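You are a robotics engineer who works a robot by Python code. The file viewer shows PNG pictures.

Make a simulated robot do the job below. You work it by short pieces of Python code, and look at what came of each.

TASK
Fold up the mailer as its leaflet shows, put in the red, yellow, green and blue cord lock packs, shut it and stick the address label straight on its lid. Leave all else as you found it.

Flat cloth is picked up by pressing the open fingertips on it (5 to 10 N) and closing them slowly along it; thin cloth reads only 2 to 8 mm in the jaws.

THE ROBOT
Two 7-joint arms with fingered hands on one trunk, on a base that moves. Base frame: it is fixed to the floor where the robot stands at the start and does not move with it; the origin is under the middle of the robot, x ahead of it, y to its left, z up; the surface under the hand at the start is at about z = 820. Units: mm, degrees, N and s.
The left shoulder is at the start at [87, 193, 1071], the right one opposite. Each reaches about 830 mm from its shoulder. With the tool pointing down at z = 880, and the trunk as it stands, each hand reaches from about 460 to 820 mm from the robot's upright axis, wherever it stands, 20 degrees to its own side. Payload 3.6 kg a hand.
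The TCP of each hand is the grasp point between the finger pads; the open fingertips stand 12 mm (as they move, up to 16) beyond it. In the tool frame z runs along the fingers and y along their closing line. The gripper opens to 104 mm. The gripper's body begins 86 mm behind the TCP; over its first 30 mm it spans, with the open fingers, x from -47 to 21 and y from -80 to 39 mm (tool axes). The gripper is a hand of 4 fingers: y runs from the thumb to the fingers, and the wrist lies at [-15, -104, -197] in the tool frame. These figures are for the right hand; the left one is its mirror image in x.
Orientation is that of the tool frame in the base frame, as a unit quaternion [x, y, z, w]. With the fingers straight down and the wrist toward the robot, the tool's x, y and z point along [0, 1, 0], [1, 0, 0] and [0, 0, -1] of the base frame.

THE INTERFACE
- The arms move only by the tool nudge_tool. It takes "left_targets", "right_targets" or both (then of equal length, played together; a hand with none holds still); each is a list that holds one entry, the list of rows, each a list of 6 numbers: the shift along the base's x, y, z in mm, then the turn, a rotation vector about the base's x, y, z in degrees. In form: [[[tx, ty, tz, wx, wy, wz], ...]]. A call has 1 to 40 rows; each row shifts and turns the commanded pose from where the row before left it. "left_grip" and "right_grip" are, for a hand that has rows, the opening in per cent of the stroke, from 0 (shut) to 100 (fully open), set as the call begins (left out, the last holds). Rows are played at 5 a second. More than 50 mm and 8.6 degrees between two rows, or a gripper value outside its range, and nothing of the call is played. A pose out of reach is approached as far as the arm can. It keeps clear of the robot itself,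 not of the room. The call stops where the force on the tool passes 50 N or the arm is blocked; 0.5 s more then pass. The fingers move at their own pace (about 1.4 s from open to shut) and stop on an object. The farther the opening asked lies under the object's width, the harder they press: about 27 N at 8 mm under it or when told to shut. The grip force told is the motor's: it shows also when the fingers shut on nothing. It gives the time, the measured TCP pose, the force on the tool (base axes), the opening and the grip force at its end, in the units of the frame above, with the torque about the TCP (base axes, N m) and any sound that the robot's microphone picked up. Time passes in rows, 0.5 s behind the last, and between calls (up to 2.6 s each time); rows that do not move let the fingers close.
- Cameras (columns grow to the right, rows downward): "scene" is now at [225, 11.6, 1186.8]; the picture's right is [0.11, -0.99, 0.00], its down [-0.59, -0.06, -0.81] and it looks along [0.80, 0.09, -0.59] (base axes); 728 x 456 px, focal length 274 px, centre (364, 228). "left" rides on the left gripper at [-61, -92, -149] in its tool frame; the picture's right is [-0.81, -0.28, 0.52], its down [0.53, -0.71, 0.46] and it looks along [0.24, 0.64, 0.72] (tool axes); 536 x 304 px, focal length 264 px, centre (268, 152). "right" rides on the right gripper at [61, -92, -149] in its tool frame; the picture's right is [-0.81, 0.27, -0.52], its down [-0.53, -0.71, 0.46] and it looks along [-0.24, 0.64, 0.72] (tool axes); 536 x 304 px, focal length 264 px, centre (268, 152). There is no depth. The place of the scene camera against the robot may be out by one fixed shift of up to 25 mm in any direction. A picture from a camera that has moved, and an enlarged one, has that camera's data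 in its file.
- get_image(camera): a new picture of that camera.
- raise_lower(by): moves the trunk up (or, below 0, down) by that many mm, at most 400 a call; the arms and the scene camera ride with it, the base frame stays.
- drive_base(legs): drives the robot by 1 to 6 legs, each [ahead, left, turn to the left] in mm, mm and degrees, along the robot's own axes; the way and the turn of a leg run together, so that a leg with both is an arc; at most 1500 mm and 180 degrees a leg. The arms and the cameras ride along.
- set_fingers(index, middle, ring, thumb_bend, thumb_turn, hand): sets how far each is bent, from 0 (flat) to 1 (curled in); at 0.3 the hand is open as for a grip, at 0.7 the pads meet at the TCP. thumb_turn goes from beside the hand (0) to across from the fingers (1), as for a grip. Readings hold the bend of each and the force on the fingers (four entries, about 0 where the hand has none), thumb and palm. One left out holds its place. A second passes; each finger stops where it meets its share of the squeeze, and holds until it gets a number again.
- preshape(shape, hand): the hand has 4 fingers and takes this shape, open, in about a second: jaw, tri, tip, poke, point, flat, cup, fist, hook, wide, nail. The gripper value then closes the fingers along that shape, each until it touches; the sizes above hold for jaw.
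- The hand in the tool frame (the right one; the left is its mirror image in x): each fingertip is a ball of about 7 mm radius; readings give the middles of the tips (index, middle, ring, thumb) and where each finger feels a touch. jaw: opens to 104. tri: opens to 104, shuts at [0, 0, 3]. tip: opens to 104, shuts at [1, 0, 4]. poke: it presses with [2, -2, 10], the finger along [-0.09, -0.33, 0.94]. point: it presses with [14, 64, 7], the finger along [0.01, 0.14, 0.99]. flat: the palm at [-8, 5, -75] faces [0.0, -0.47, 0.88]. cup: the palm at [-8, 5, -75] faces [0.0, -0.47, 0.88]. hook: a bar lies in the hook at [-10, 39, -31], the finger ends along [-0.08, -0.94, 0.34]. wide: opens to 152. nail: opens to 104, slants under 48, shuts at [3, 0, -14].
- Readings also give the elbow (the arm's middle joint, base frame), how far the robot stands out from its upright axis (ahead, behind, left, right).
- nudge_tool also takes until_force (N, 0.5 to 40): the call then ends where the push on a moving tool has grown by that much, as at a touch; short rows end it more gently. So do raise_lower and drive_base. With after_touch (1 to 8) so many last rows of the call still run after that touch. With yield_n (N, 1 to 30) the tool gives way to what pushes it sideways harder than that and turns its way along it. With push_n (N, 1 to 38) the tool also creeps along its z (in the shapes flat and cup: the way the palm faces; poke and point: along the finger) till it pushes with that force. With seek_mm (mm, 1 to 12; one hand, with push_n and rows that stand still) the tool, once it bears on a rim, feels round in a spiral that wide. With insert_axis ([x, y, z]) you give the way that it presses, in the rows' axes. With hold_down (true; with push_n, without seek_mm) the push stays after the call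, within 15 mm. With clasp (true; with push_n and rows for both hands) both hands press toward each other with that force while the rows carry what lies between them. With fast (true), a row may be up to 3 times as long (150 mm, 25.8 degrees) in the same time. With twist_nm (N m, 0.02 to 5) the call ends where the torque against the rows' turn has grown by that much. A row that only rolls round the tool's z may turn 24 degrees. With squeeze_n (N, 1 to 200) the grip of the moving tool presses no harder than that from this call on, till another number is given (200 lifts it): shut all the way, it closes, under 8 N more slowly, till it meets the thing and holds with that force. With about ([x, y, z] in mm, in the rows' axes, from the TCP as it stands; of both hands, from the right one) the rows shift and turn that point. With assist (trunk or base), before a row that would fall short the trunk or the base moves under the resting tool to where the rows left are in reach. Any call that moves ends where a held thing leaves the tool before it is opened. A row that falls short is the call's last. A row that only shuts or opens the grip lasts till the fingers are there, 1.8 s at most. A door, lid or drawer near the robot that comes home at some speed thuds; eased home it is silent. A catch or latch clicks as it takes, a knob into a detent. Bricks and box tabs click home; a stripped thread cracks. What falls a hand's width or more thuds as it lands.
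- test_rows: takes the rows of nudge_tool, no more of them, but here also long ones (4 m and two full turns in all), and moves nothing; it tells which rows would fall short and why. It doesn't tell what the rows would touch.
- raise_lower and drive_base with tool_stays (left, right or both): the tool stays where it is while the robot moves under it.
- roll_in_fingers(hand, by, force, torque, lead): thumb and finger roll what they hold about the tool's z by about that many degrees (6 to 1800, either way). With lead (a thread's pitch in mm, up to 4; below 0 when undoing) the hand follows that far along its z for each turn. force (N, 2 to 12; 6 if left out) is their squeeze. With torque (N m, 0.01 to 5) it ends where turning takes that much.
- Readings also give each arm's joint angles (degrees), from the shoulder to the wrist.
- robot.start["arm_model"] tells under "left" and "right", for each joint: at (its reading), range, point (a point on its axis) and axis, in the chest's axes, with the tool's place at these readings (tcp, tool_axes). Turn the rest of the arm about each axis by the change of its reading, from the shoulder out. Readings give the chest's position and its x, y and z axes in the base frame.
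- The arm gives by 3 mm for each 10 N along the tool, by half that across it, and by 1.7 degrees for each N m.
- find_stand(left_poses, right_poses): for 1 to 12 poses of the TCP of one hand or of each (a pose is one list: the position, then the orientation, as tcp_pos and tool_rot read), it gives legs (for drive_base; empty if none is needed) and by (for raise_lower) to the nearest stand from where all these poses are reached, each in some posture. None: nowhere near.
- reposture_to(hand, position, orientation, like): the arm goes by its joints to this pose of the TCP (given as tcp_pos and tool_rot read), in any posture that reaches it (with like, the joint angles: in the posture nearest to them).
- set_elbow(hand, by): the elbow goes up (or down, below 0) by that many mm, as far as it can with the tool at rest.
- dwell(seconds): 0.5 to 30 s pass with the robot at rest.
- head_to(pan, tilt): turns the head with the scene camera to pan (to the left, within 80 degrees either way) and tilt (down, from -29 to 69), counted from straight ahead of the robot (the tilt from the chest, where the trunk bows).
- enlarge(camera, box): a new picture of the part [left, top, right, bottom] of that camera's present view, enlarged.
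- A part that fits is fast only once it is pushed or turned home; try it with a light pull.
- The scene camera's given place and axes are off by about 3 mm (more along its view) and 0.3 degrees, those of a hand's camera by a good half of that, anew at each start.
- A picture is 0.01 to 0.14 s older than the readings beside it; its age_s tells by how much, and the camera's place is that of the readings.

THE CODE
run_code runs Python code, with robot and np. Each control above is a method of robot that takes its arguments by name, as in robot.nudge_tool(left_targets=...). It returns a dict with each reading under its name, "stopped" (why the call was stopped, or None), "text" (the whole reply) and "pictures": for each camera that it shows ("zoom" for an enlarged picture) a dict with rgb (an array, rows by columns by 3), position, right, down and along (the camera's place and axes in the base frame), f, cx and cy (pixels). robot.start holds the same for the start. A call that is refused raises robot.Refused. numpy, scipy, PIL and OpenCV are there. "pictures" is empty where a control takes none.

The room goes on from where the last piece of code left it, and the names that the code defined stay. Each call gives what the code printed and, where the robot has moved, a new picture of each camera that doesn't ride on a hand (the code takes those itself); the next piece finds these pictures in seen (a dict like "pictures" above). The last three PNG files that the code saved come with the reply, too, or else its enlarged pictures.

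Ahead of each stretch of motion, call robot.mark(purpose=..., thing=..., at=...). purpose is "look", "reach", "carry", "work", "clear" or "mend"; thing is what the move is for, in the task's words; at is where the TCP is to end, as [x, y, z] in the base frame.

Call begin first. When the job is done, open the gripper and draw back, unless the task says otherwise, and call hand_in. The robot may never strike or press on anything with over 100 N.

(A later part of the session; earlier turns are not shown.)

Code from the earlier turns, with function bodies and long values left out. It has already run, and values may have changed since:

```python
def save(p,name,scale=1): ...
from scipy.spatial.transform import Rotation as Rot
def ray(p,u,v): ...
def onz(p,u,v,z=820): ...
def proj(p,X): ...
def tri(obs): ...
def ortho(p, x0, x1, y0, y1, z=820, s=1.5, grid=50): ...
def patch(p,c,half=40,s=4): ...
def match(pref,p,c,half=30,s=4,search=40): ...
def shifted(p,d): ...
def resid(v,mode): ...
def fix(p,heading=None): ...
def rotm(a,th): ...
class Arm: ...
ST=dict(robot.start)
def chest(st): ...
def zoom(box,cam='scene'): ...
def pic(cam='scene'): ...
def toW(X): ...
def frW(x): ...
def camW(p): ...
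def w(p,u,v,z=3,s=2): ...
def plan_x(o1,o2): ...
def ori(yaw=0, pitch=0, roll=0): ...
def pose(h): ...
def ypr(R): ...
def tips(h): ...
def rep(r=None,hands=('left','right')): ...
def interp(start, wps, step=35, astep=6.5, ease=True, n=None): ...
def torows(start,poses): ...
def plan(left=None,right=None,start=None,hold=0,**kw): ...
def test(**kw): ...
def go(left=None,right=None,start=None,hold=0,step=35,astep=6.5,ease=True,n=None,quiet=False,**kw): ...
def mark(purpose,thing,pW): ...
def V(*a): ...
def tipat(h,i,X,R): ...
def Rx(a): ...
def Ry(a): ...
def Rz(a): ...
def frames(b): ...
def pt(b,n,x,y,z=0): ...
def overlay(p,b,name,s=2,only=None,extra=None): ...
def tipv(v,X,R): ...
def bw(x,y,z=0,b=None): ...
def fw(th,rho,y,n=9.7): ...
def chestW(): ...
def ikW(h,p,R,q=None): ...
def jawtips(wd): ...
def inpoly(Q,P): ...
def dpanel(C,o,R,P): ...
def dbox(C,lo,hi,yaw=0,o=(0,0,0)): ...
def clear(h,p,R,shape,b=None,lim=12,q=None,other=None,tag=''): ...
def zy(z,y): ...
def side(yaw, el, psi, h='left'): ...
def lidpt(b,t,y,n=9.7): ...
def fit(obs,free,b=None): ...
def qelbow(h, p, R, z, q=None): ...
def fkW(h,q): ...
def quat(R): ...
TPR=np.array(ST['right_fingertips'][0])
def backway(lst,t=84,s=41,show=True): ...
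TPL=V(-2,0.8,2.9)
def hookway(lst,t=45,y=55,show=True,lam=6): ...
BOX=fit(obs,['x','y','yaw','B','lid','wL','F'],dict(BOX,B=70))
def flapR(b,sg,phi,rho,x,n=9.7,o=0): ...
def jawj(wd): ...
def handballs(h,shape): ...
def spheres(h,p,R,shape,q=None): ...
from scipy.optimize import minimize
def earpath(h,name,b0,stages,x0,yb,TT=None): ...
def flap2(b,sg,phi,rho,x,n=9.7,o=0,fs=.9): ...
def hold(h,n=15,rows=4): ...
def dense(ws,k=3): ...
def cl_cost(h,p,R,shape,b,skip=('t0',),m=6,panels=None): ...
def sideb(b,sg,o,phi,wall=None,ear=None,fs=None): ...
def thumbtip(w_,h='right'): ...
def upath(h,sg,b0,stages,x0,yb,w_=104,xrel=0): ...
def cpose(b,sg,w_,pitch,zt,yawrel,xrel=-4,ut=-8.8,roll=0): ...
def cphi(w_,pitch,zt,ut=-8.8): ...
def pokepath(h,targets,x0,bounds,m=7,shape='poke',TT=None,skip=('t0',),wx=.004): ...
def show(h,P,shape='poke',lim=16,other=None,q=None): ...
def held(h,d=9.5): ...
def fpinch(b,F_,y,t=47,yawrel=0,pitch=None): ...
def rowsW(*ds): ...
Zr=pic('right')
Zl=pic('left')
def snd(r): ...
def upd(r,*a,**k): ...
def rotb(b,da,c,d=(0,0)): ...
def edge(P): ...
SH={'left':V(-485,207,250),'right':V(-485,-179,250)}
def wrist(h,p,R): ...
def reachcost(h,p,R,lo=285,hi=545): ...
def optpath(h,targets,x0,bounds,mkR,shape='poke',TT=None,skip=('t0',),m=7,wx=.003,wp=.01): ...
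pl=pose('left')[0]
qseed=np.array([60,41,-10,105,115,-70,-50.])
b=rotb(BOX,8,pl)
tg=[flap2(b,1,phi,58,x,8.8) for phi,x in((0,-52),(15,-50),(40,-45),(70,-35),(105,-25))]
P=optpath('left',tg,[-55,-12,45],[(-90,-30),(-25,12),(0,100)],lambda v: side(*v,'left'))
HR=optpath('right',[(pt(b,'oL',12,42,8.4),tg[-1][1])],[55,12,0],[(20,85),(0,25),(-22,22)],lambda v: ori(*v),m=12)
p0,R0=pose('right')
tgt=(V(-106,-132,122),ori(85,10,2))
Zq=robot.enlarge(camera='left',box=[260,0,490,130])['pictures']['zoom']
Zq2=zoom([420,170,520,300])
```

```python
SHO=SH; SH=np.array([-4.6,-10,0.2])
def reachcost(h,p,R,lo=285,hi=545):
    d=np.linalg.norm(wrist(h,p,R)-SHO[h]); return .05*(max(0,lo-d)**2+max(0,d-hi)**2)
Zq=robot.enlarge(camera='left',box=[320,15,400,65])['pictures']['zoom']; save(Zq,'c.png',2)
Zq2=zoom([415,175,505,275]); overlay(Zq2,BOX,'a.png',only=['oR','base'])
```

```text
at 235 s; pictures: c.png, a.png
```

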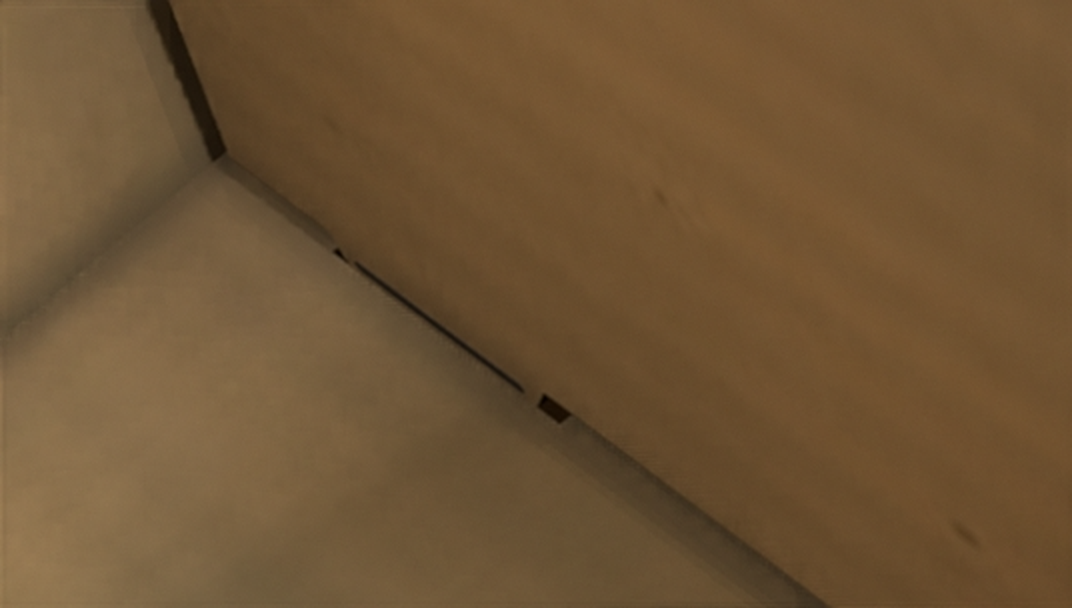

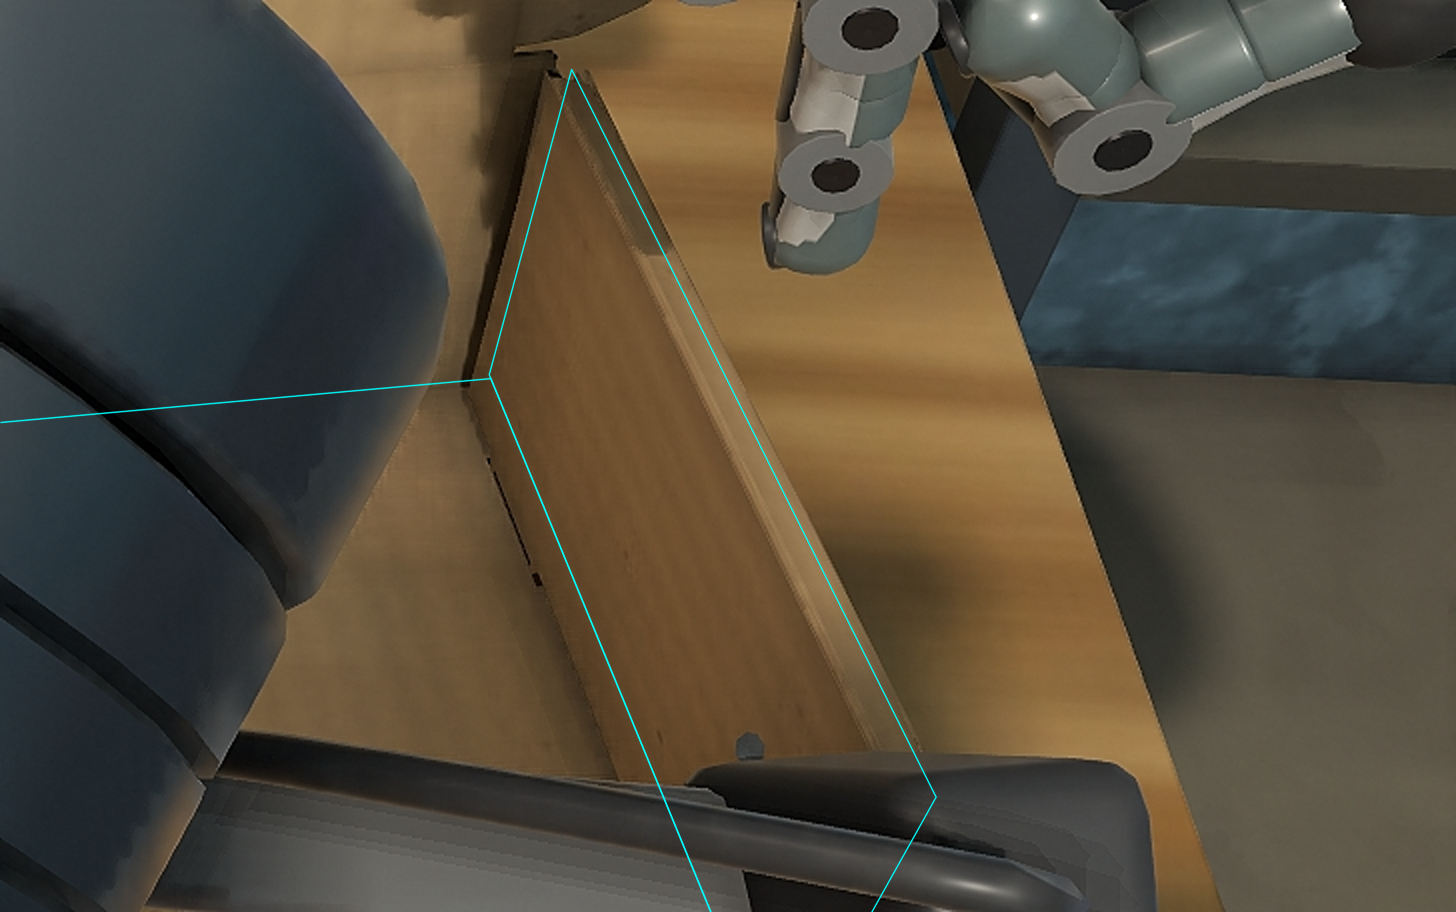

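```python
p0,R0=pose('left')
A1=(p0+V(0,0,-1.0),Rz(8.5)@R0)
LA=[(p0+V(0,3,62),Rz(4)@R0),(V(-190,90,135),ori(-25,12,0)),(V(-200,200,135),ori(-62,42,0))]
pP,RP=P[0][0]
LB=[(V(-240,265,75),side(-62,12,38,'left')),(V(-268,280,0),side(-57,-16,72,'left')),(pP+V(-26,20,-14),RP),(pP+V(0,0,-6),RP)]
q=None
for a in dense([A1]+LA,2): q=clear('left',*a,36,b,lim=14,q=q); print('   wd',np.linalg.norm(wrist('left',*a)-SHO['left']).round())
for a in dense([LA[-1]]+LB,2): q=clear('left',*a,'poke',b,lim=14,q=q); print('   wd',np.linalg.norm(wrist('left',*a)-SHO['left']).round())
test(left=[A1]+LA+LB+[x[0] for x in P],step=60,astep=12)
```

```text
l p [-188, 7, 77] q [143, 18, -100, 134, 72, -93, 124]  t3/F:8
   wd 285.0
 l p [-188, 8, 109] q [146, 20, -96, 134, 77, -93, 119]  
   wd 287.0
 l p [-189, 49, 122] q [146, 34, -94, 142, 70, -87, 101] IKERR 17 
   wd 227.0
 l p [-190, 90, 135] q [136, 52, -83, 142, 72, -77, 68] IKERR 46 
   wd 186.0
 l p [-195, 145, 135] q [107, 91, -71, 142, 98, -29, 2] IKERR 43 
   wd 189.0
 l p [-200, 200, 135] q [126, 106, -102, 137, 162, -30, -84]  
   wd 275.0
 l p [-220, 232, 105] q [157, 128, -140, 132, 161, -40, -82]  
   wd 298.0
 l p [-240, 265, 75] q [161, 145, -145, 126, 162, -47, -72] IKERR 16 
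   wd 329.0
 l p [-254, 272, 38] q [158, 145, -145, 121, 162, -48, -55] IKERR 60 
   wd 362.0
 l p [-268, 280, 0] q [154, 145, -145, 119, 162, -45, -38] IKERR 100 
   wd 390.0
 l p [-260, 270, -12] q [152, 145, -145, 121, 162, -41, -31] IKERR 113 
   wd 399.0
 l p [-252, 261, -25] q [150, 145, -145, 124, 162, -37, -25] IKERR 127 
   wd 408.0
 l p [-239, 251, -21] q [149, 145, -145, 126, 162, -34, -24] IKERR 129 t0/iL:9
   wd 403.0
 l p [-226, 241, -17] q [149, 145, -145, 129, 162, -30, -24] IKERR 132 t0/iL:5 f0/iL:8
   wd 399.0
left hand would fall short: row 4, 5, 6, 7, 8, 9, 10, 11, 12, 13, 14, 15, 16, 17, 18, 19, 20, 21, 22, 23 (row 4: joint 4 at its end (1 is at the shoulder); short by 17.0 mm and 7.0 degrees; another posture of the arm reaches the last pose; with assist the robot looks for a place from which the rows are in reach)
left fingertips at the last pose, as now bent (base frame): [[272.0, -382.0, 886.0], [282.0, -382.0, 871.0], [288.0, -380.0, 855.0], [266.0, -387.0, 874.0]]
at 235 s; pictures: scene
```

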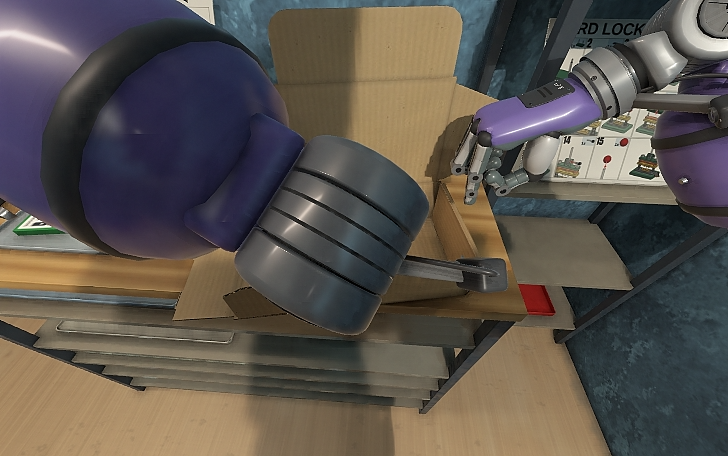

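```python
LA=[(p0+V(2,3,62),Rz(2)@R0),(V(-150,35,128),ori(-35,0,0)),(V(-160,120,130),ori(-75,12,0)),(V(-185,225,125),ori(-82,45,0))]
LB=[(V(-235,275,70),side(-68,12,35,'left')),(V(-268,280,0),side(-58,-16,72,'left')),(pP+V(-26,20,-14),RP),(pP+V(0,0,-6),RP)]
q=None
for a in dense([A1]+LA+LB,2): q=clear('left',*a,36,b,lim=20,q=q,tag='%d'%np.linalg.norm(wrist('left',*a)-SHO['left']))
test(left=[A1]+LA+LB+[x[0] for x in P],step=60,astep=12)
qa=ikW('left',*LA[0])[0]; qb=ikW('left',*LB[0],np.array([10,20,20,120,135,-55,-70.]))[0]; print(qa,qb)
for f in np.linspace(0,1,9):
    qq=qa*(1-f)+qb*f; o=fkW('left',qq); print(np.round(o[0]),np.round(ypr(o[1])))
```

```text
284 l p [-187, 7, 77] q [143, 19, -100, 134, 72, -92, 123]  t3/F:7
286 l p [-186, 8, 109] q [146, 21, -96, 134, 76, -92, 116]  
277 l p [-168, 22, 118] q [145, 32, -96, 136, 71, -80, 93]  
287 l p [-150, 35, 128] q [144, 42, -95, 135, 73, -67, 65]  
281 l p [-155, 78, 129] q [140, 60, -95, 136, 84, -51, 28]  
311 l p [-160, 120, 130] q [134, 71, -92, 129, 114, -47, -22]  
327 l p [-172, 172, 128] q [123, 86, -90, 126, 144, -44, -63]  
371 l p [-185, 225, 125] q [168, 99, -145, 119, 162, -55, -92] IKERR 23 
364 l p [-210, 250, 98] q [168, 122, -145, 119, 162, -56, -81] IKERR 12 
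360 l p [-235, 275, 70] q [165, 144, -145, 120, 162, -55, -72] IKERR 16 
378 l p [-252, 278, 35] q [160, 145, -145, 118, 162, -52, -56] IKERR 57 
391 l p [-268, 280, 0] q [154, 145, -145, 119, 162, -46, -38] IKERR 98 
399 l p [-260, 270, -12] q [152, 145, -145, 121, 162, -41, -31] IKERR 112 
407 l p [-252, 261, -25] q [150, 145, -145, 124, 162, -37, -25] IKERR 127 t0/iL:15
402 l p [-239, 251, -21] q [149, 145, -145, 126, 162, -34, -24] IKERR 129 t0/iL:4 t1/iL:18 t3/iL:18 f0/iL:19
398 l p [-226, 241, -17] q [149, 145, -145, 129, 162, -30, -24] IKERR 132 t0/iL:-1 f0/iL:7 t3/iL:10 t1/iL:14 f1/iL:20
left hand would fall short: row 13, 14, 15, 16, 17, 18, 19, 20, 21, 22, 23, 24, 25, 26 (row 13: joint 1, 5 at its end (1 is at the shoulder); short by 20.0 mm and 12.0 degrees; another posture of the arm reaches the last pose; with assist the robot looks for a place from which the rows are in reach)
left fingertips at the last pose, as now bent (base frame): [[272.0, -382.0, 886.0], [281.0, -382.0, 871.0], [288.0, -380.0, 855.0], [266.0, -387.0, 874.0]]
[146.4  21.2 -96.4 134.3  76.3 -91.2 116.6] [ -3.5  25.   35.5 117.2 147.8 -62.5 -59.4]
[-186.    8.  109.] [ 3. -4. -0.]
[-261.  -35.  101.] [-18. -23. -10.]
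[-309.  -57.  127.] [-36. -29. -30.]
[-320.  -55.  164.] [-57. -16. -51.]
[-300.  -30.  188.] [-93.  26. -61.]
[-263.   17.  186.] [-117.   65.  -54.]
[-230.   85.  157.] [-111.   82.  -46.]
[-218.  172.  111.] [-89.  85. -41.]
[-235.  275.   70.] [-60.  75. -34.]
at 235 s; pictures: scene
```

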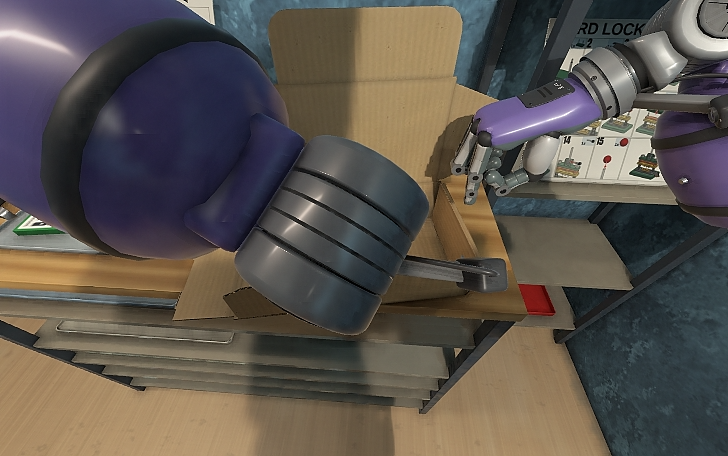

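```python
def jpath(h,qa,qb,shape,b,k=9,lim=40,other=None):
    for f in np.linspace(0,1,k):
        qq=qa*(1-f)+qb*f; o=fkW(h,qq); clear(h,o[0],o[1],shape,b,lim=lim,q=qq,other=other,tag=str(np.round(ypr(o[1]))))
Tgt=(V(-250,280,70),side(-62,5,45,'left'))
qb=ikW('left',*Tgt,np.array([0,20,28,118,145,-58,-60.]))[0]; print(qb)
q=None
for a in dense([A1]+LA[:3],2): q=ikW('left',*a,q)[0]; 
print('from LA2'); jpath('left',q,qb,36,b)
print('from LA0 raised'); qa=ikW('left',V(-186,10,125),LA[0][1])[0]; jpath('left',qa,qb,36,b,other=spheres('right',*pose('right'),'poke'))
```

```text
[ -9.4  17.   36.6 121.3 150.5 -56.7 -55.6]
from LA2
[-75.  12.  -0.] l p [-160, 120, 130] q [134, 71, -92, 129, 114, -47, -22]  
[-85.  18.  -6.] l p [-187, 70, 128] q [116, 64, -76, 128, 118, -48, -26]  
[-93.  28. -11.] l p [-213, 30, 138] q [98, 57, -60, 127, 123, -49, -30]  
[-99.  42. -15.] l p [-228, 10, 159] q [80, 51, -44, 126, 127, -51, -34]  
[-101.   58.  -18.] l p [-226, 15, 178] q [62, 44, -28, 125, 132, -52, -39]  
[-99.  73. -22.] l p [-211, 50, 181] q [45, 37, -12, 124, 137, -53, -43]  
[-91.  84. -29.] l p [-197, 110, 160] q [27, 30, 4, 123, 141, -54, -47]  
[-78.  89. -37.] l p [-205, 190, 116] q [9, 24, 20, 122, 146, -55, -51]  t3/eFL:38
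[-57.  83. -45.] l p [-250, 280, 70] q [-9, 17, 37, 121, 151, -57, -56]  
from LA0 raised
[ 3. -4. -0.] l p [-186, 10, 125] q [148, 22, -95, 134, 79, -92, 115]  
[-20. -23. -11.] l p [-270, -37, 112] q [128, 21, -78, 132, 88, -87, 94]  f2/F:39
[-38. -29. -33.] l p [-327, -61, 141] q [109, 21, -62, 131, 97, -83, 72]  
[-63. -12. -56.] l p [-342, -61, 185] q [89, 20, -45, 129, 106, -78, 51]  
[-109.   41.  -64.] l p [-319, -36, 216] q [69, 20, -29, 128, 115, -74, 30]  arm/iL:16 arm/eFL:29
[-131.   81.  -53.] l p [-276, 12, 216] q [50, 19, -13, 126, 124, -70, 8]  arm/iL:11 arm/eFL:23
[-121.   98.  -46.] l p [-236, 83, 181] q [30, 18, 4, 124, 133, -65, -13]  arm/iL:19 wrist/iL:28 wrist/table:39
[-95. 100. -46.] l p [-224, 173, 124] q [10, 18, 20, 123, 142, -61, -34]  th/eFL:39 t3/eFL:39 flange/iL:40
[-57.  83. -45.] l p [-250, 280, 70] q [-9, 17, 37, 121, 151, -57, -56]
at 235 s; pictures: none, as the robot has not moved
```

```python
mark('work','mailer',A1[0])
r=go(left=[A1],start=held('left',7.5),n=6)
mark('reach','mailer left inner flap',pP)
r=upd(robot.nudge_tool(left_targets=[[[0.]*6]],left_grip=30))
p1,R1=pose('left')
r=go(left=[(p1+V(2,3,62),Rz(-5)@R1)]+LA[1:3],step=35,astep=8)
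def repost(h,p,R,like):
    r=upd(robot.reposture_to(hand=h,position=[float(x) for x in frW(p)],orientation=[float(x) for x in quat(R)],like=[float(x) for x in like])); rep(r,[h]); return r
print(frW(pose('left')[0]),ST['left_tcp_pos'],quat(pose('left')[1]),ST['left_tool_rot'])
Zs=zoom([130,130,530,380]); overlay(Zs,b,'a.png')
```

```text
t 236.7 stopped: None {'left_touch': [[-6.6, -0.7, 2.3], [11.4, 0.1, 3.5], [26.5, -0.2, -0.4], [-0.6, -3.2, 2.0]], "left joints allow a turn about the tool's z of": [280.0, -90.0]}
  left p [-187.1    4.8   48.9] ypr [ 8.9 -4.1  0.2] F [ 0.3 -0.2  0.8] w 2.0 ff [10.1, 2.9, 3.9, 0.1, 16.6, 0.1] q [139, 16, -103, 134, 68, -94, 128]
     tips [[-182.4, -2.0, 45.4], [-182.6, 16.8, 45.7], [-186.5, 32.2, 49.9], [-195.3, 4.1, 46.8]]
t 241.4 stopped: None {"left joints allow a turn about the tool's z of": [180.0, -40.0]}
  left p [-160.1  122.4  129. ] ypr [-74.8  12.4  -0.1] F [-0.8 -0.5 -0.3] w 31.5 ff [0.1, 0.0, 0.1, 0.0, 0.1, 0.0] q [130, 72, -86, 130, 113, -49, -21]
     tips [[-160.1, 99.5, 129.9], [-143.6, 102.8, 130.4], [-127.7, 108.0, 133.4], [-166.1, 144.3, 121.6]]
[ 283.6 -443.4  949. ] [283.6, -443.4, 949.0] [0.9926754481839926, 0.053982350656531335, 0.004998365801530678, 0.10796470131306267] [0.993, 0.054, 0.005, 0.108]
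at 241 s; pictures: scene, a.png
```

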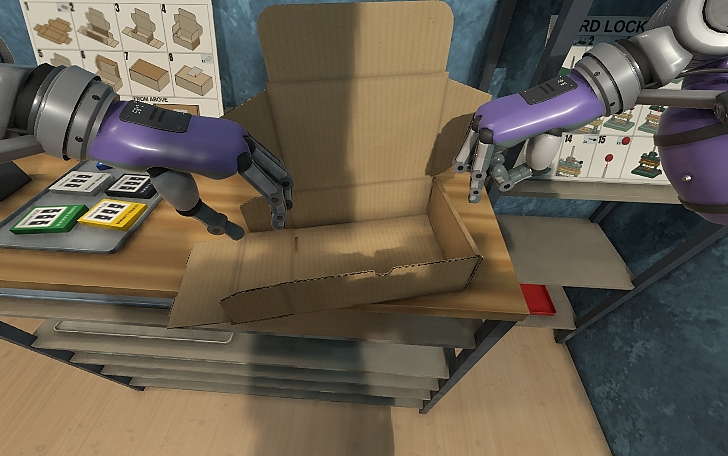

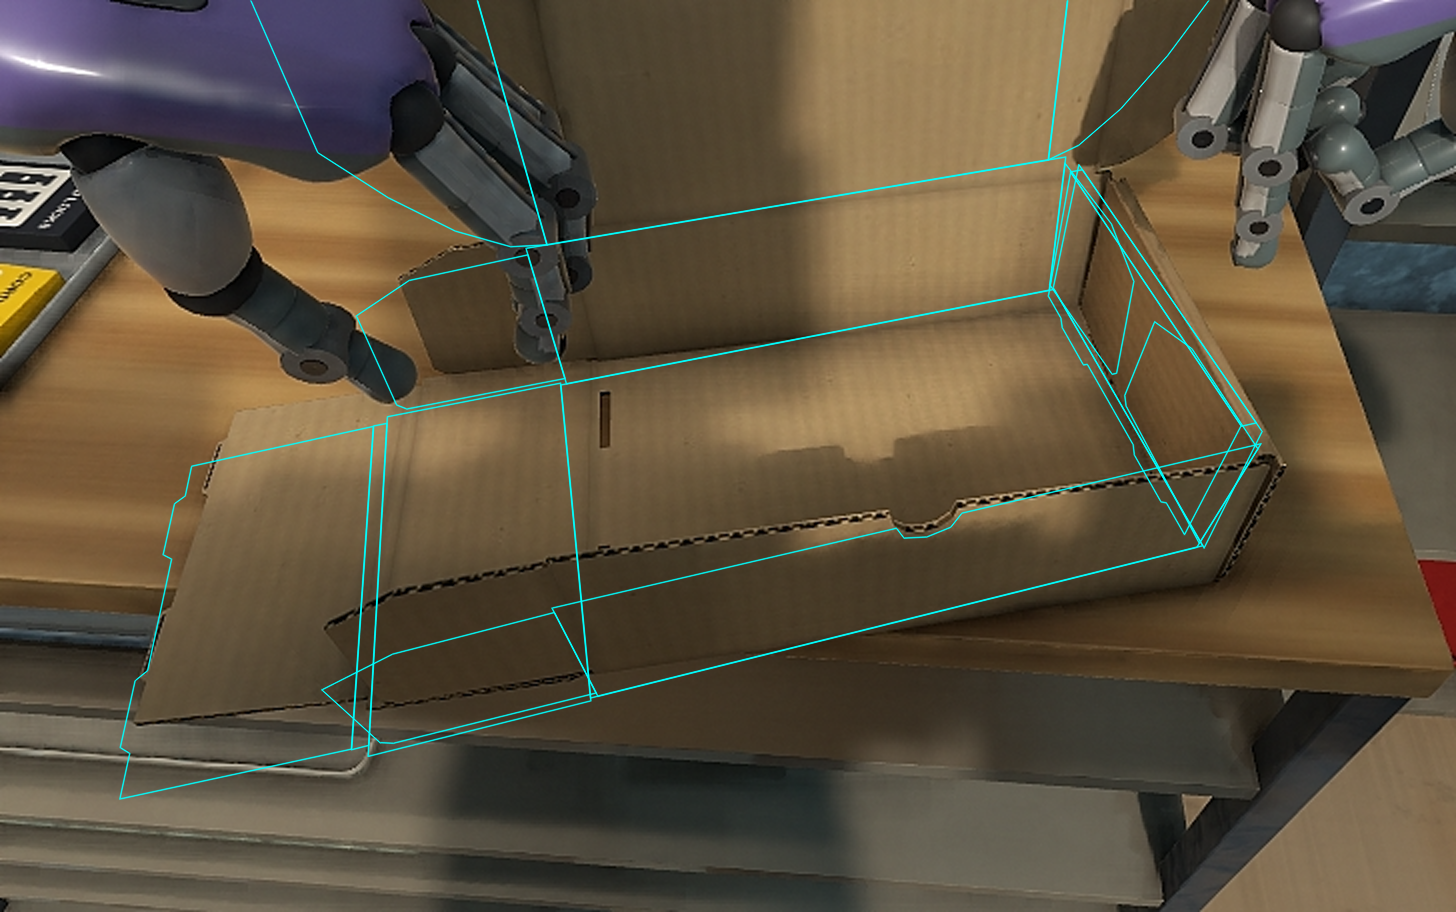

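```python
obs=[(Zs,605,392,'base',56,114.8),(Zs,605,447,'base',24.7,114.8),(Zs,604,546,'base',-24.7,114.8),(Zs,236,410,'iL',70.7,73.8),(Zs,135,722,'iL',-70.7,73.8),(Zs,398,279,'eBL',57,72),(Zs,325,626,'eFL',-57,72),(Zs,1268,458,'F',-75.2,-118.6),(Zs,1283,466,'oR',-77.4,-75.8),(Zs,1120,178,'oR',77.4,-75.8),(Zs,1215,583,'base',-76.3,-120),(Zs,368,708,'oL',-77.4,75.8)]
b1=fit(obs,['x','y','yaw','F','B','oR'],dict(BOX))
BOX.update(b1); b=dict(BOX)
print([round(edge(pt(b,*a))) for a in(('oL',-60,70),('oL',-50,75),('iL',-52,58),('iL',-58,58))])
for u,v in((180,582),(790,655),(1400,668)): print(w(Zs,u,v,0), edge(w(Zs,u,v,0)))
```

```text
{'x': -110.1, 'y': -6.0, 'yaw': 8.5, 'F': 90.7, 'B': 81.7, 'oR': 89.4} res mm [1.1, 1.0, 0.5, 1.9, 1.0, 0.2, 1.0, 1.7, 1.2, 1.5, 2.6, 0.9]
[-20, -11, -28, -33]
[-164.7  267.3    0. ] 5.974066154620091
[-197.4   27.8    0. ] -8.470102631232457
[-204.8 -196.4    0. ] 1.227311616183692
at 241 s; pictures: none, as the robot has not moved
```

```python
tg=[flap2(b,1,phi,56,x,8.8) for phi,x in((0,-55),(15,-53),(40,-48),(70,-38),(105,-28))]
P=optpath('left',tg,[-52,-15,55],[(-90,-30),(-24,12),(0,100)],lambda v: side(*v,'left'))
show('left',P,q=qseed,lim=25)
HR=optpath('right',[(pt(b,'oL',8,44,8.4),tg[-1][1])],[52,8,10],[(20,85),(0,12),(-22,22)],lambda v: ori(*v),m=11)
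show('right',HR,other=spheres('left',*P[-1][0],'poke',qseed),lim=25)
pH,RH=HR[0][0]
RW_=[(V(-112,-40,130),ori(72,9,6)),(V(-122,100,105),ori(56,8,11)),(pH+V(0,-3,40),RH),(pH+V(0,0,3),RH)]
q=None
for a in dense([pose('right')]+RW_,2): q=clear('right',*a,'poke',b,lim=25,q=q)
test(right=RW_)
Tgt=(V(-245,285,65),side(-60,0,50,'left'))
qb=ikW('left',*Tgt,np.array([0,20,28,118,145,-58,-60.]))[0]; jpath('left',np.array(ST['left_joint angles']),qb,36,b,other=spheres('right',*pose('right'),'poke'))
```

```text
[-52. -24.  91.][-203.  242.   -7.] l p [-205, 243, -10] q [-5, 5, 17, 113, 156, -42, -35]  t0/iL:-1 f0/iL:3 th/iL:12 t3/iL:14 f1/table:15 f1/iL:24 t0/table:24
[-51. -24.  85.][-201.  242.    9.] l p [-203, 243, 6] q [-4, 2, 18, 114, 155, -42, -39]  t0/iL:-1 f0/iL:7 th/iL:14 f1/table:14 f2/table:16 t3/iL:18 t0/table:23
[-47. -19.  80.][-195.  234.   34.] l p [-196, 235, 31] q [-6, -2, 18, 122, 151, -36, -44]  t0/iL:-1 f0/iL:11 th/iL:13 f2/table:14 f1/table:17 t3/iL:20
[-48. -18.  74.][-181.  213.   56.] l p [-183, 214, 53] q [-3, -3, 16, 125, 148, -34, -47]  t0/iL:-1 th/iL:10 f0/iL:15 f2/table:15 t3/iL:21 t2/table:25
[-52. -12.  71.][-166.  178.   63.] l p [-168, 180, 61] q [-1, 3, 11, 128, 142, -27, -47]  t0/iL:-1 th/iL:7 th/eFL:8 palm/table:14 f0/iL:15 t3/iL:18 f2/table:20 t3/eFL:22 t2/table:22
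[43. 12. 19.][-127.  159.   10.] r p [-126, 156, 12] q [72, 12, -52, 117, 35, -75, 35]  arm/F:-9 t0/oL:1 t0/table:3 f0/iL:11 arm/iR:13 arm/oR:14 arm/sR:14 arm/eFR:15 f0/oL:17 f1/iL:18 palm/iL:18 f0/table:19 t0/iL:20 th/oL:22 f2/wL:23 palm/wL:23 th/table:23 arm/table:23 t0/sL:25
 r p [-109, -87, 126] q [85, 41, -26, 112, 96, -90, -20]  
 r p [-112, -40, 130] q [88, 36, -31, 116, 88, -87, -6]  
 r p [-117, 30, 118] q [90, 28, -39, 119, 75, -84, 10]  
 r p [-122, 100, 105] q [92, 19, -48, 118, 62, -84, 26]  
 r p [-124, 126, 78] q [86, 17, -51, 119, 51, -80, 34]  arm/sR:25
 r p [-126, 153, 52] q [81, 14, -54, 119, 40, -77, 42]  arm/F:8 arm/sR:11 arm/oR:12 arm/iR:12 arm/eFR:15 arm/table:16 f2/wL:23
 r p [-126, 154, 33] q [79, 15, -55, 118, 38, -74, 41]  arm/F:0 arm/oR:7 arm/sR:8 arm/iR:9 arm/eFR:10 arm/table:16 t0/oL:23 f2/wL:23 t0/table:24
 r p [-126, 156, 15] q [77, 15, -56, 117, 36, -72, 41]  arm/F:-8 t0/oL:4 arm/oR:6 t0/table:6 arm/sR:7 arm/iR:7 arm/eFR:8 arm/table:18 f0/oL:20 f0/table:22 f2/wL:23 palm/wL:23
every row is in reach
right fingertips at the last pose, as now bent (base frame): [[323.0, -412.0, 833.0], [324.0, -441.0, 875.0], [330.0, -459.0, 878.0], [317.0, -427.0, 874.0]]
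[-75.  12.  -0.] l p [-160, 122, 130] q [130, 72, -86, 130, 113, -49, -21]  
[-84.  19.  -6.] l p [-187, 71, 128] q [112, 64, -71, 129, 118, -49, -25]  t3/F:35 t3/eFL:39
[-92.  30. -12.] l p [-212, 32, 139] q [95, 57, -56, 128, 123, -50, -29]  
[-98.  44. -17.] l p [-225, 13, 160] q [78, 50, -41, 126, 128, -51, -33]  
[-101.   60.  -21.] l p [-222, 19, 179] q [60, 43, -25, 125, 133, -52, -37]  
[-99.  76. -25.] l p [-206, 54, 181] q [43, 36, -10, 124, 138, -52, -41]  
[-93.  89. -32.] l p [-191, 115, 159] q [26, 29, 5, 123, 143, -53, -45]  wrist/table:33 wrist/iL:34
[-81.  95. -41.] l p [-199, 195, 114] q [8, 22, 20, 122, 148, -54, -50]  t3/eFL:33 th/eFL:37
[-60.  90. -50.] l p [-245, 285, 65] q [-9, 15, 35, 121, 153, -55, -54]
at 241 s; pictures: scene
```

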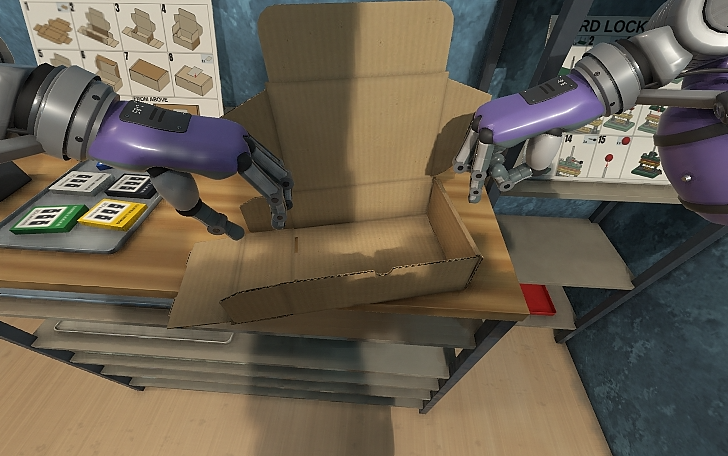

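```python
bP=tg[-1][1]; oL_=spheres('left',*P[-1][0],'poke',qseed)
for o_ in ((43,10,14),(30,8,12),(35,5,8)):
    a=tipv(TPR,pt(b,'oL',8,44,8.4),ori(*o_)); clear('right',*a,'poke',bP,lim=30,q=np.array([112,15,-85,112,45,-72,55.]),other=oL_,tag=str(o_))
RH=ori(35,8,13); pH=tipv(TPR,pt(b,'oL',8,44,8.4),RH)[0]
up=(pH+V(0,-15,100),RH)
qb2=ikW('right',*up,np.array([115,15,-80,112,55,-78,55.]))[0]
jpath('right',np.array(ST['right_joint angles']),qb2,'poke',b,lim=45)
q=qb2
for a in dense([up,(pH+V(0,0,3),RH)],3): q=clear('right',*a,'poke',b,lim=30,q=q)
```

```text
(43, 10, 14) r p [-126, 156, 12] q [102, 22, -82, 117, 41, -60, 61]  t0/oL:1 t0/table:3 f0/iL:4 palm/iL:13 f1/iL:14 f0/oL:17 t0/iL:19 f0/table:19 t3/iL:22 f2/wL:22 palm/wL:22 th/oL:23 arm/F:25 t0/sL:25 th/table:25 f2/eBL:26 arm/sR:27 f0/sL:28 f1/wL:28 arm/oR:28 th/iL:29 f1/eBL:30 arm/iR:30
(30, 8, 12) r p [-126, 156, 12] q [103, 17, -83, 119, 34, -74, 75]  t0/oL:1 t0/table:3 f0/iL:5 palm/iL:12 f0/oL:17 t3/iL:19 f0/table:19 f1/iL:20 t0/iL:20 th/oL:24 th/iL:24 flange/F:25 th/eFL:25 t0/sL:25 th/table:26 th/F:28 f0/sL:28 th/other:30
(35, 5, 8) r p [-126, 156, 12] q [106, 16, -84, 116, 40, -73, 68]  f0/iL:-3 t0/oL:1 t0/table:3 palm/iL:7 f1/iL:11 t3/iL:16 f0/oL:17 f0/table:18 t0/iL:19 th/iL:23 f2/wL:23 palm/wL:23 t0/sL:25 th/oL:26 f0/sL:27 t1/iL:27 th/table:27 f2/eBL:28 th/eFL:29 f1/eBL:29 f2/iL:29 f1/wL:29 th/other:29 t3/other:30
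[85. 10.  2.] r p [-106, -134, 122] q [84, 44, -22, 107, 102, -95, -33]  t0/sR:33 t0/oR:35 t0/iR:36 t0/eFR:44
[78.  6.  6.] r p [-102, -100, 117] q [87, 41, -29, 109, 96, -92, -21]  t0/sR:35 t0/iR:36 t0/oR:40
[70.  3.  8.] r p [-99, -65, 113] q [91, 38, -35, 110, 89, -90, -8]  palm/lid:37 f2/lid:41
[62.  1.  9.] r p [-97, -29, 111] q [95, 35, -41, 112, 83, -88, 5]  palm/lid:28 f2/lid:32 palm/tuck:40 f1/lid:44
[55. -0.  9.] r p [-98, 7, 110] q [98, 32, -48, 114, 77, -86, 17]  palm/lid:24 f2/lid:26 f1/lid:36 palm/tuck:37 f2/tuck:43
[49.  0.  9.] r p [-101, 42, 110] q [102, 29, -54, 116, 71, -83, 30]  palm/lid:24 f2/lid:26 f1/lid:33 palm/tuck:36 f2/tuck:42
[43.  2. 10.] r p [-106, 76, 111] q [106, 26, -60, 117, 65, -81, 43]  palm/lid:28 f2/lid:29 f1/lid:33 palm/tuck:39 f1/wL:39 f2/tuck:44
[38.  5. 11.] r p [-115, 110, 112] q [109, 23, -67, 119, 58, -79, 55]  f1/wL:33 f2/lid:34 palm/lid:36 f2/wL:36 f1/lid:37 palm/wL:43
[35.  8. 13.] r p [-126, 141, 112] q [113, 20, -73, 121, 52, -76, 68]  f1/wL:31 f2/wL:36 palm/wL:44
 r p [-126, 146, 80] q [110, 20, -76, 121, 47, -74, 69]  f1/wL:26 f2/wL:29
 r p [-126, 151, 47] q [106, 19, -79, 120, 42, -72, 69]  f2/wL:26 f1/wL:27
 r p [-126, 156, 15] q [103, 19, -82, 118, 37, -69, 69]  t0/oL:4 t0/table:6 f0/oL:20 f0/table:22 f2/wL:26 palm/wL:26 th/oL:27 t0/sL:27 th/eFL:28 f2/eBL:28 f1/wL:28 th/table:29 th/F:30 f1/eBL:30
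at 241 s; pictures: none, as the robot has not moved
```

```python
pP,RP=P[0][0]
mark('reach','mailer left inner flap',pP)
r=repost('left',*Tgt,qb)
r=upd(robot.preshape(shape='poke',hand='left'))
RH=ori(40,11,14); pH=tipv(TPR,pt(b,'oL',8,38,8.4),RH)[0]
up=(pH+V(-4,-15,95),RH); qb2=ikW('right',*up,qb2)[0]
mark('reach','mailer left side panel',pH)
r=repost('right',*up,qb2)
r=go(right=[(pH+V(0,-2,35),RH),(pH+V(0,0,3),RH)],step=25)
r=hold('right',15)
Zl=pic('left'); overlay(Zl,b,'c.png',extra=tips('right')); Zr=pic('right'); overlay(Zr,b,'b.png',extra=tips('left'))
```

```text
Traceback (most recent call last):
  File "code140", line 4, in <module>
    r=repost('left',*Tgt,qb)
  File "code136", line 9, in repost
    r=upd(robot.reposture_to(hand=h,position=[float(x) for x in frW(p)],orientation=[float(x) for x in quat(R)],like=[float(x) for x in like])); rep(r,[h]); return r
          ~~~~~~~~~~~~~~~~~~^^^^^^^^^^^^^^^^^^^^^^^^^^^^^^^^^^^^^^^^^^^^^^^^^^^^^^^^^^^^^^^^^^^^^^^^^^^^^^^^^^^^^^^^^^^^^^^^^^^^^^^^^^^^^^^^^^
Refused: it found no way there; nothing moved
at 241 s; pictures: scene
```

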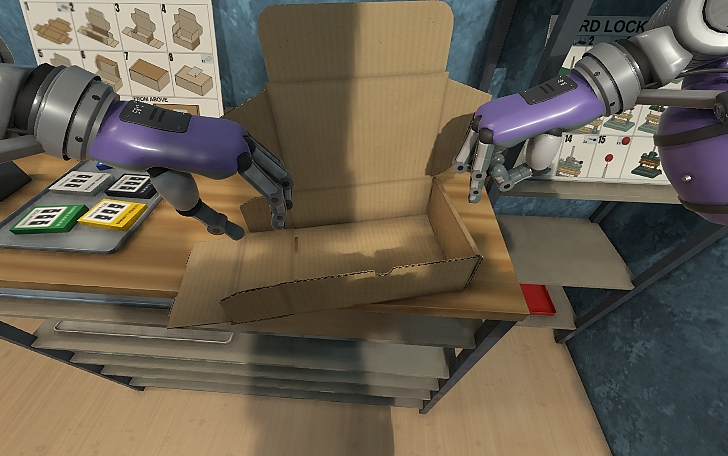

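```python
T2=(V(-200,270,125),ori(-72,58,-8))
qb=ikW('left',*T2,np.array([25,35,12,120,130,-58,-62.]))[0]
jpath('left',np.array(ST['left_joint angles']),qb,36,b,k=7)
LB=[(V(-240,280,62),side(-60,2,48,'left')),(V(-250,278,0),side(-55,-17,78,'left')),(pP+V(-22,18,-14),RP),(pP+V(0,0,-5),RP)]
q=qb
for a in dense([T2]+LB,2):
    q=clear('left',*a,'poke',b,lim=25,q=q); Ps=ikW('left',*a,q)[2]; print('     elbow',np.round(Ps[3]),'wrist',np.round(Ps[5]))
print(toW(ST['left_elbow']),toW(ST['chest position']))
```

```text
[-75.  12.  -0.] l p [-160, 122, 130] q [130, 72, -86, 130, 113, -49, -21]  
[-82.  18.  -2.] l p [-169, 98, 137] q [111, 67, -66, 127, 118, -53, -27]  
[-88.  26.  -4.] l p [-176, 87, 149] q [92, 63, -46, 124, 123, -57, -34]  
[-90.  36.  -6.] l p [-176, 98, 159] q [73, 58, -26, 122, 127, -62, -41]  
[-88.  46.  -6.] l p [-173, 134, 159] q [54, 54, -6, 119, 132, -66, -47]  
[-82.  54.  -7.] l p [-177, 194, 146] q [35, 49, 14, 116, 137, -70, -54]  
[-72.  58.  -8.] l p [-200, 270, 125] q [16, 45, 34, 114, 142, -75, -60]  
 l p [-220, 275, 94] q [3, 28, 38, 117, 144, -66, -56]  
     elbow [-597.  375.   12.] wrist [-326.  468.   51.]
 l p [-240, 280, 62] q [-6, 12, 36, 121, 147, -56, -51]  
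     elbow [-660.  296.    9.] wrist [-399.  419.  -12.]
 l p [-245, 279, 31] q [-8, 8, 31, 116, 151, -55, -46]  
     elbow [-670.  273.    9.] wrist [-415.  394.  -57.]
 l p [-250, 278, 0] q [-10, 5, 27, 113, 155, -52, -40]  
     elbow [-678.  254.   12.] wrist [-433.  367.  -92.]
 l p [-238, 269, -12] q [-8, 5, 23, 111, 156, -50, -37]  t0/iL:14
     elbow [-672.  250.    6.] wrist [-425.  351. -105.]
 l p [-227, 261, -24] q [-7, 5, 20, 109, 157, -47, -34]  t0/iL:14 f0/iL:24
     elbow [-666.  247.    1.] wrist [-416.  334. -117.]
 l p [-216, 252, -20] q [-6, 4, 18, 110, 156, -45, -34]  t0/iL:9 f0/iL:15
     elbow [-661.  245.   -3.] wrist [-405.  325. -112.]
 l p [-205, 243, -15] q [-5, 4, 17, 112, 155, -43, -34]  t0/iL:4 f0/iL:8 th/iL:15 f1/table:17 t3/iL:18 t0/table:24
     elbow [-656.  243.   -7.] wrist [-394.  316. -108.]
[-353.1  497.8  263.5] [-501.2   17.9  263.9]
at 241 s; pictures: none, as the robot has not moved
```

```python
def ask(h,a,tag=''):
    r=robot.test_rows(**plan(**{h:[a]},n=3,ease=False)); t=r['text'].split('\n')[0]; print(tag,t[t.find('(row'):][:260] if 'short' in t else t)
ask('left',Tgt,'Tgt'); ask('left',T2,'T2')
for i,x in enumerate(P): ask('left',x[0],'P%d'%i)
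for i,x in enumerate(LB): ask('left',x,'LB%d'%i)
```

```text
Tgt every row is in reach
T2 every row is in reach
P0 every row is in reach
P1 every row is in reach
P2 every row is in reach
P3 every row is in reach
P4 every row is in reach
LB0 every row is in reach
LB1 every row is in reach
LB2 every row is in reach
LB3 every row is in reach
at 241 s; pictures: scene
```

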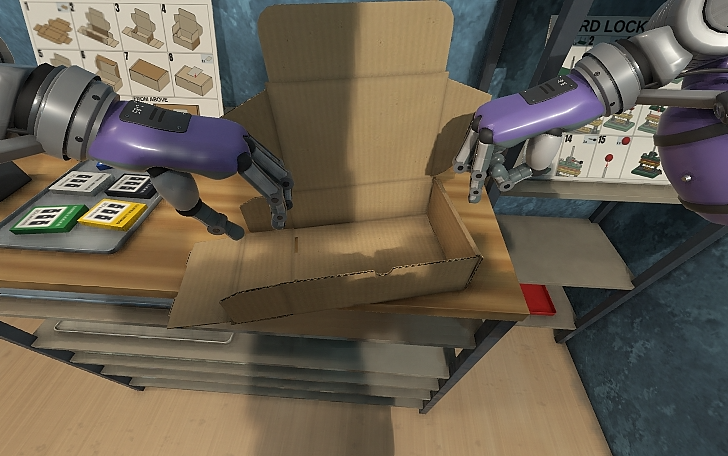

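```python
p0,R0=pose('left')
def slerp(A,B,f): return Rot.from_rotvec(Rot.from_matrix(B@A.T).as_rotvec()*f).as_matrix()@A
W1=[(V(-200,210,122),slerp(R0,Tgt[1],.5)),(V(-245,285,68),Tgt[1])]
for a in dense([(p0,R0)]+W1,3): clear('left',*a,36,b,lim=25,q=qseed)
test(left=W1,step=35,astep=7.5)
test(left=W1+LB[1:]+[x[0] for x in P],step=45,astep=8)
```

```text
l p [-173, 152, 127] q [50, 63, -1, 133, 107, -62, -19]  
 l p [-187, 181, 124] q [21, 57, 24, 134, 116, -55, -27]  
 l p [-200, 210, 122] q [8, 45, 35, 132, 124, -55, -33]  
 l p [-215, 235, 104] q [0, 32, 38, 130, 132, -55, -41]  
 l p [-230, 260, 86] q [-4, 21, 38, 126, 140, -56, -46]  
 l p [-245, 285, 68] q [-7, 11, 38, 121, 148, -56, -49]  
every row is in reach
left fingertips at the last pose, as now bent (base frame): [[238.0, -270.0, 907.0], [249.0, -266.0, 894.0], [258.0, -260.0, 882.0], [209.0, -280.0, 873.0]]
every row is in reach
left fingertips at the last pose, as now bent (base frame): [[302.0, -379.0, 894.0], [309.0, -379.0, 879.0], [314.0, -376.0, 864.0], [268.0, -401.0, 874.0]]
at 241 s; pictures: scene
```

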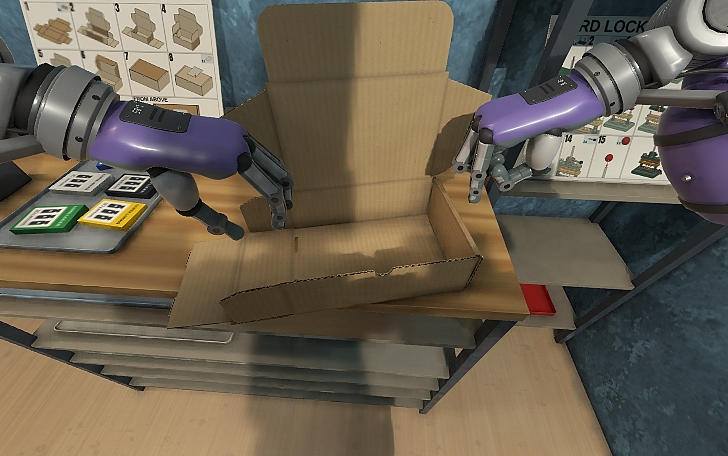

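```python
mark('reach','mailer left inner flap',pP)
r=go(left=W1,step=35,astep=7.5)
r=upd(robot.preshape(shape='poke',hand='left')); rep(r,['left']); print(toW(ST['left_elbow']))
test(left=LB[1:]+[x[0] for x in P],step=45,astep=8)
```

```text
t 246.2 stopped: None {"left joints allow a turn about the tool's z of": [160.0, -90.0]}
  left p [-246.4  285.2   70.6] ypr [-59.9  89.6 -50.2] F [ 0.4 -0.2 -0.1] w 31.5 ff [0.0, 0.1, 0.0, 0.0, 0.0, 0.0] q [-2, 6, 42, 122, 140, -60, -40]
     tips [[-233.3, 288.1, 89.1], [-223.3, 294.2, 77.0], [-215.7, 302.2, 64.1], [-261.2, 274.1, 55.4]]
t 247.8 stopped: None {}
  left p [-246.3  285.1   70.8] ypr [-59.9  89.5 -50.1] F [-0.4  0.5 -0.9] w 0.1 ff [0.0, 0.1, 0.1, 0.1, 0.1, 0.0] q [-2, 6, 42, 122, 140, -60, -40]
     tips [[-241.0, 282.2, 75.3], [-265.7, 326.1, 62.6], [-262.4, 333.4, 47.6], [-271.5, 313.8, 79.7]]
[-649.1  266.4   -8.9]
every row is in reach
left fingertips at the last pose, as now bent (base frame): [[293.0, -388.0, 882.0], [266.0, -350.0, 859.0], [267.0, -348.0, 841.0], [264.0, -354.0, 880.0]]
at 248 s; pictures: scene
```

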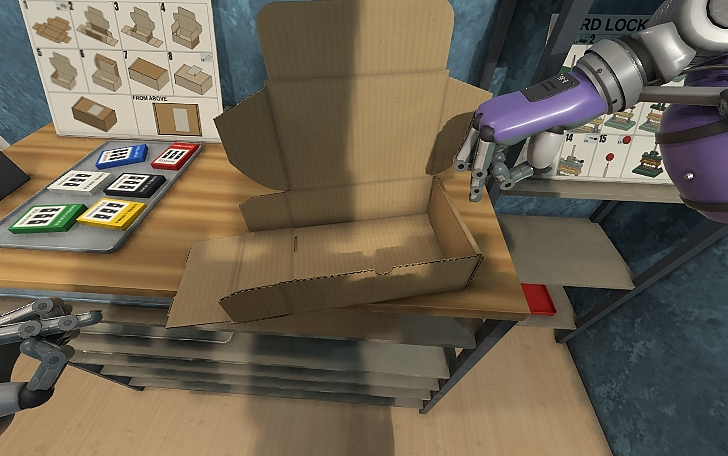

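```python
RH=ori(40,11,14); pH=tipv(TPR,pt(b,'oL',8,38,8.4),RH)[0]
up=(pH+V(-4,-15,95),RH); qb2=ikW('right',*up,qb2)[0]
mark('reach','mailer left side panel',pH)
r=repost('right',*up,qb2); print(toW(ST['right_elbow']))
r=go(right=[(pH+V(0,-2,35),RH),(pH+V(0,0,3),RH)],step=25)
r=hold('right',15); print(toW(ST['right_elbow']))
Zl=pic('left'); overlay(Zl,b,'c.png',extra=tips('right')); Zr=pic('right'); overlay(Zr,b,'b.png',extra=tips('left'))
```

```text
t 250.1 stopped: None {}
  right p [-129.4  135.5  106. ] ypr [39.9 10.9 13.8] F [-0.3  0.9 -0.1] w 0.0 ff [0.0, 0.1, 0.1, 0.0, 0.0, 0.0] q [109, 22, -70, 123, 51, -73, 62]
     tips [[-129.6, 138.8, 103.6], [-126.8, 112.0, 148.4], [-118.4, 96.3, 152.6], [-134.7, 125.6, 146.5]]
[-196.8 -271.4  179.2]
t 251.7 stopped: None {"right joints allow a turn about the tool's z of": [120.0, -210.0]}
  right p [-124.2  149.1   14.2] ypr [40.  11.2 14.2] F [-0.2 -0.3  0.8] w 0.0 ff [0.1, 0.1, 0.1, 0.0, 0.1, 0.1] q [98, 22, -78, 119, 37, -64, 62]
     tips [[-124.3, 152.5, 11.8], [-121.6, 125.3, 56.4], [-113.2, 109.5, 60.5], [-129.5, 138.8, 54.6]]
t 252.8 stopped: None {'left_mean force': [0.29, -0.01, 0.1], 'right_mean force': [1.42, -1.21, 11.39], 'right_still pressing with': 15, 'right_touch': [[-2.7, 2.2, 10.5], None, None, None], "right joints allow a turn about the tool's z of": [120.0, -210.0]}
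  right p [-125.2  149.4   12.4] ypr [40.1 12.  14.1] F [ 1.8 -1.9 15.9] w 0.0 ff [14.9, 0.1, 0.1, 0.0, 0.1, 0.0] q [97, 22, -78, 119, 36, -64, 62]
     tips [[-126.6, 151.9, 10.3], [-123.1, 125.2, 54.4], [-114.8, 109.5, 58.5], [-131.1, 138.8, 52.7]]
[-219.7 -269.7  118.5]
at 253 s; pictures: scene, c.png, b.png
```

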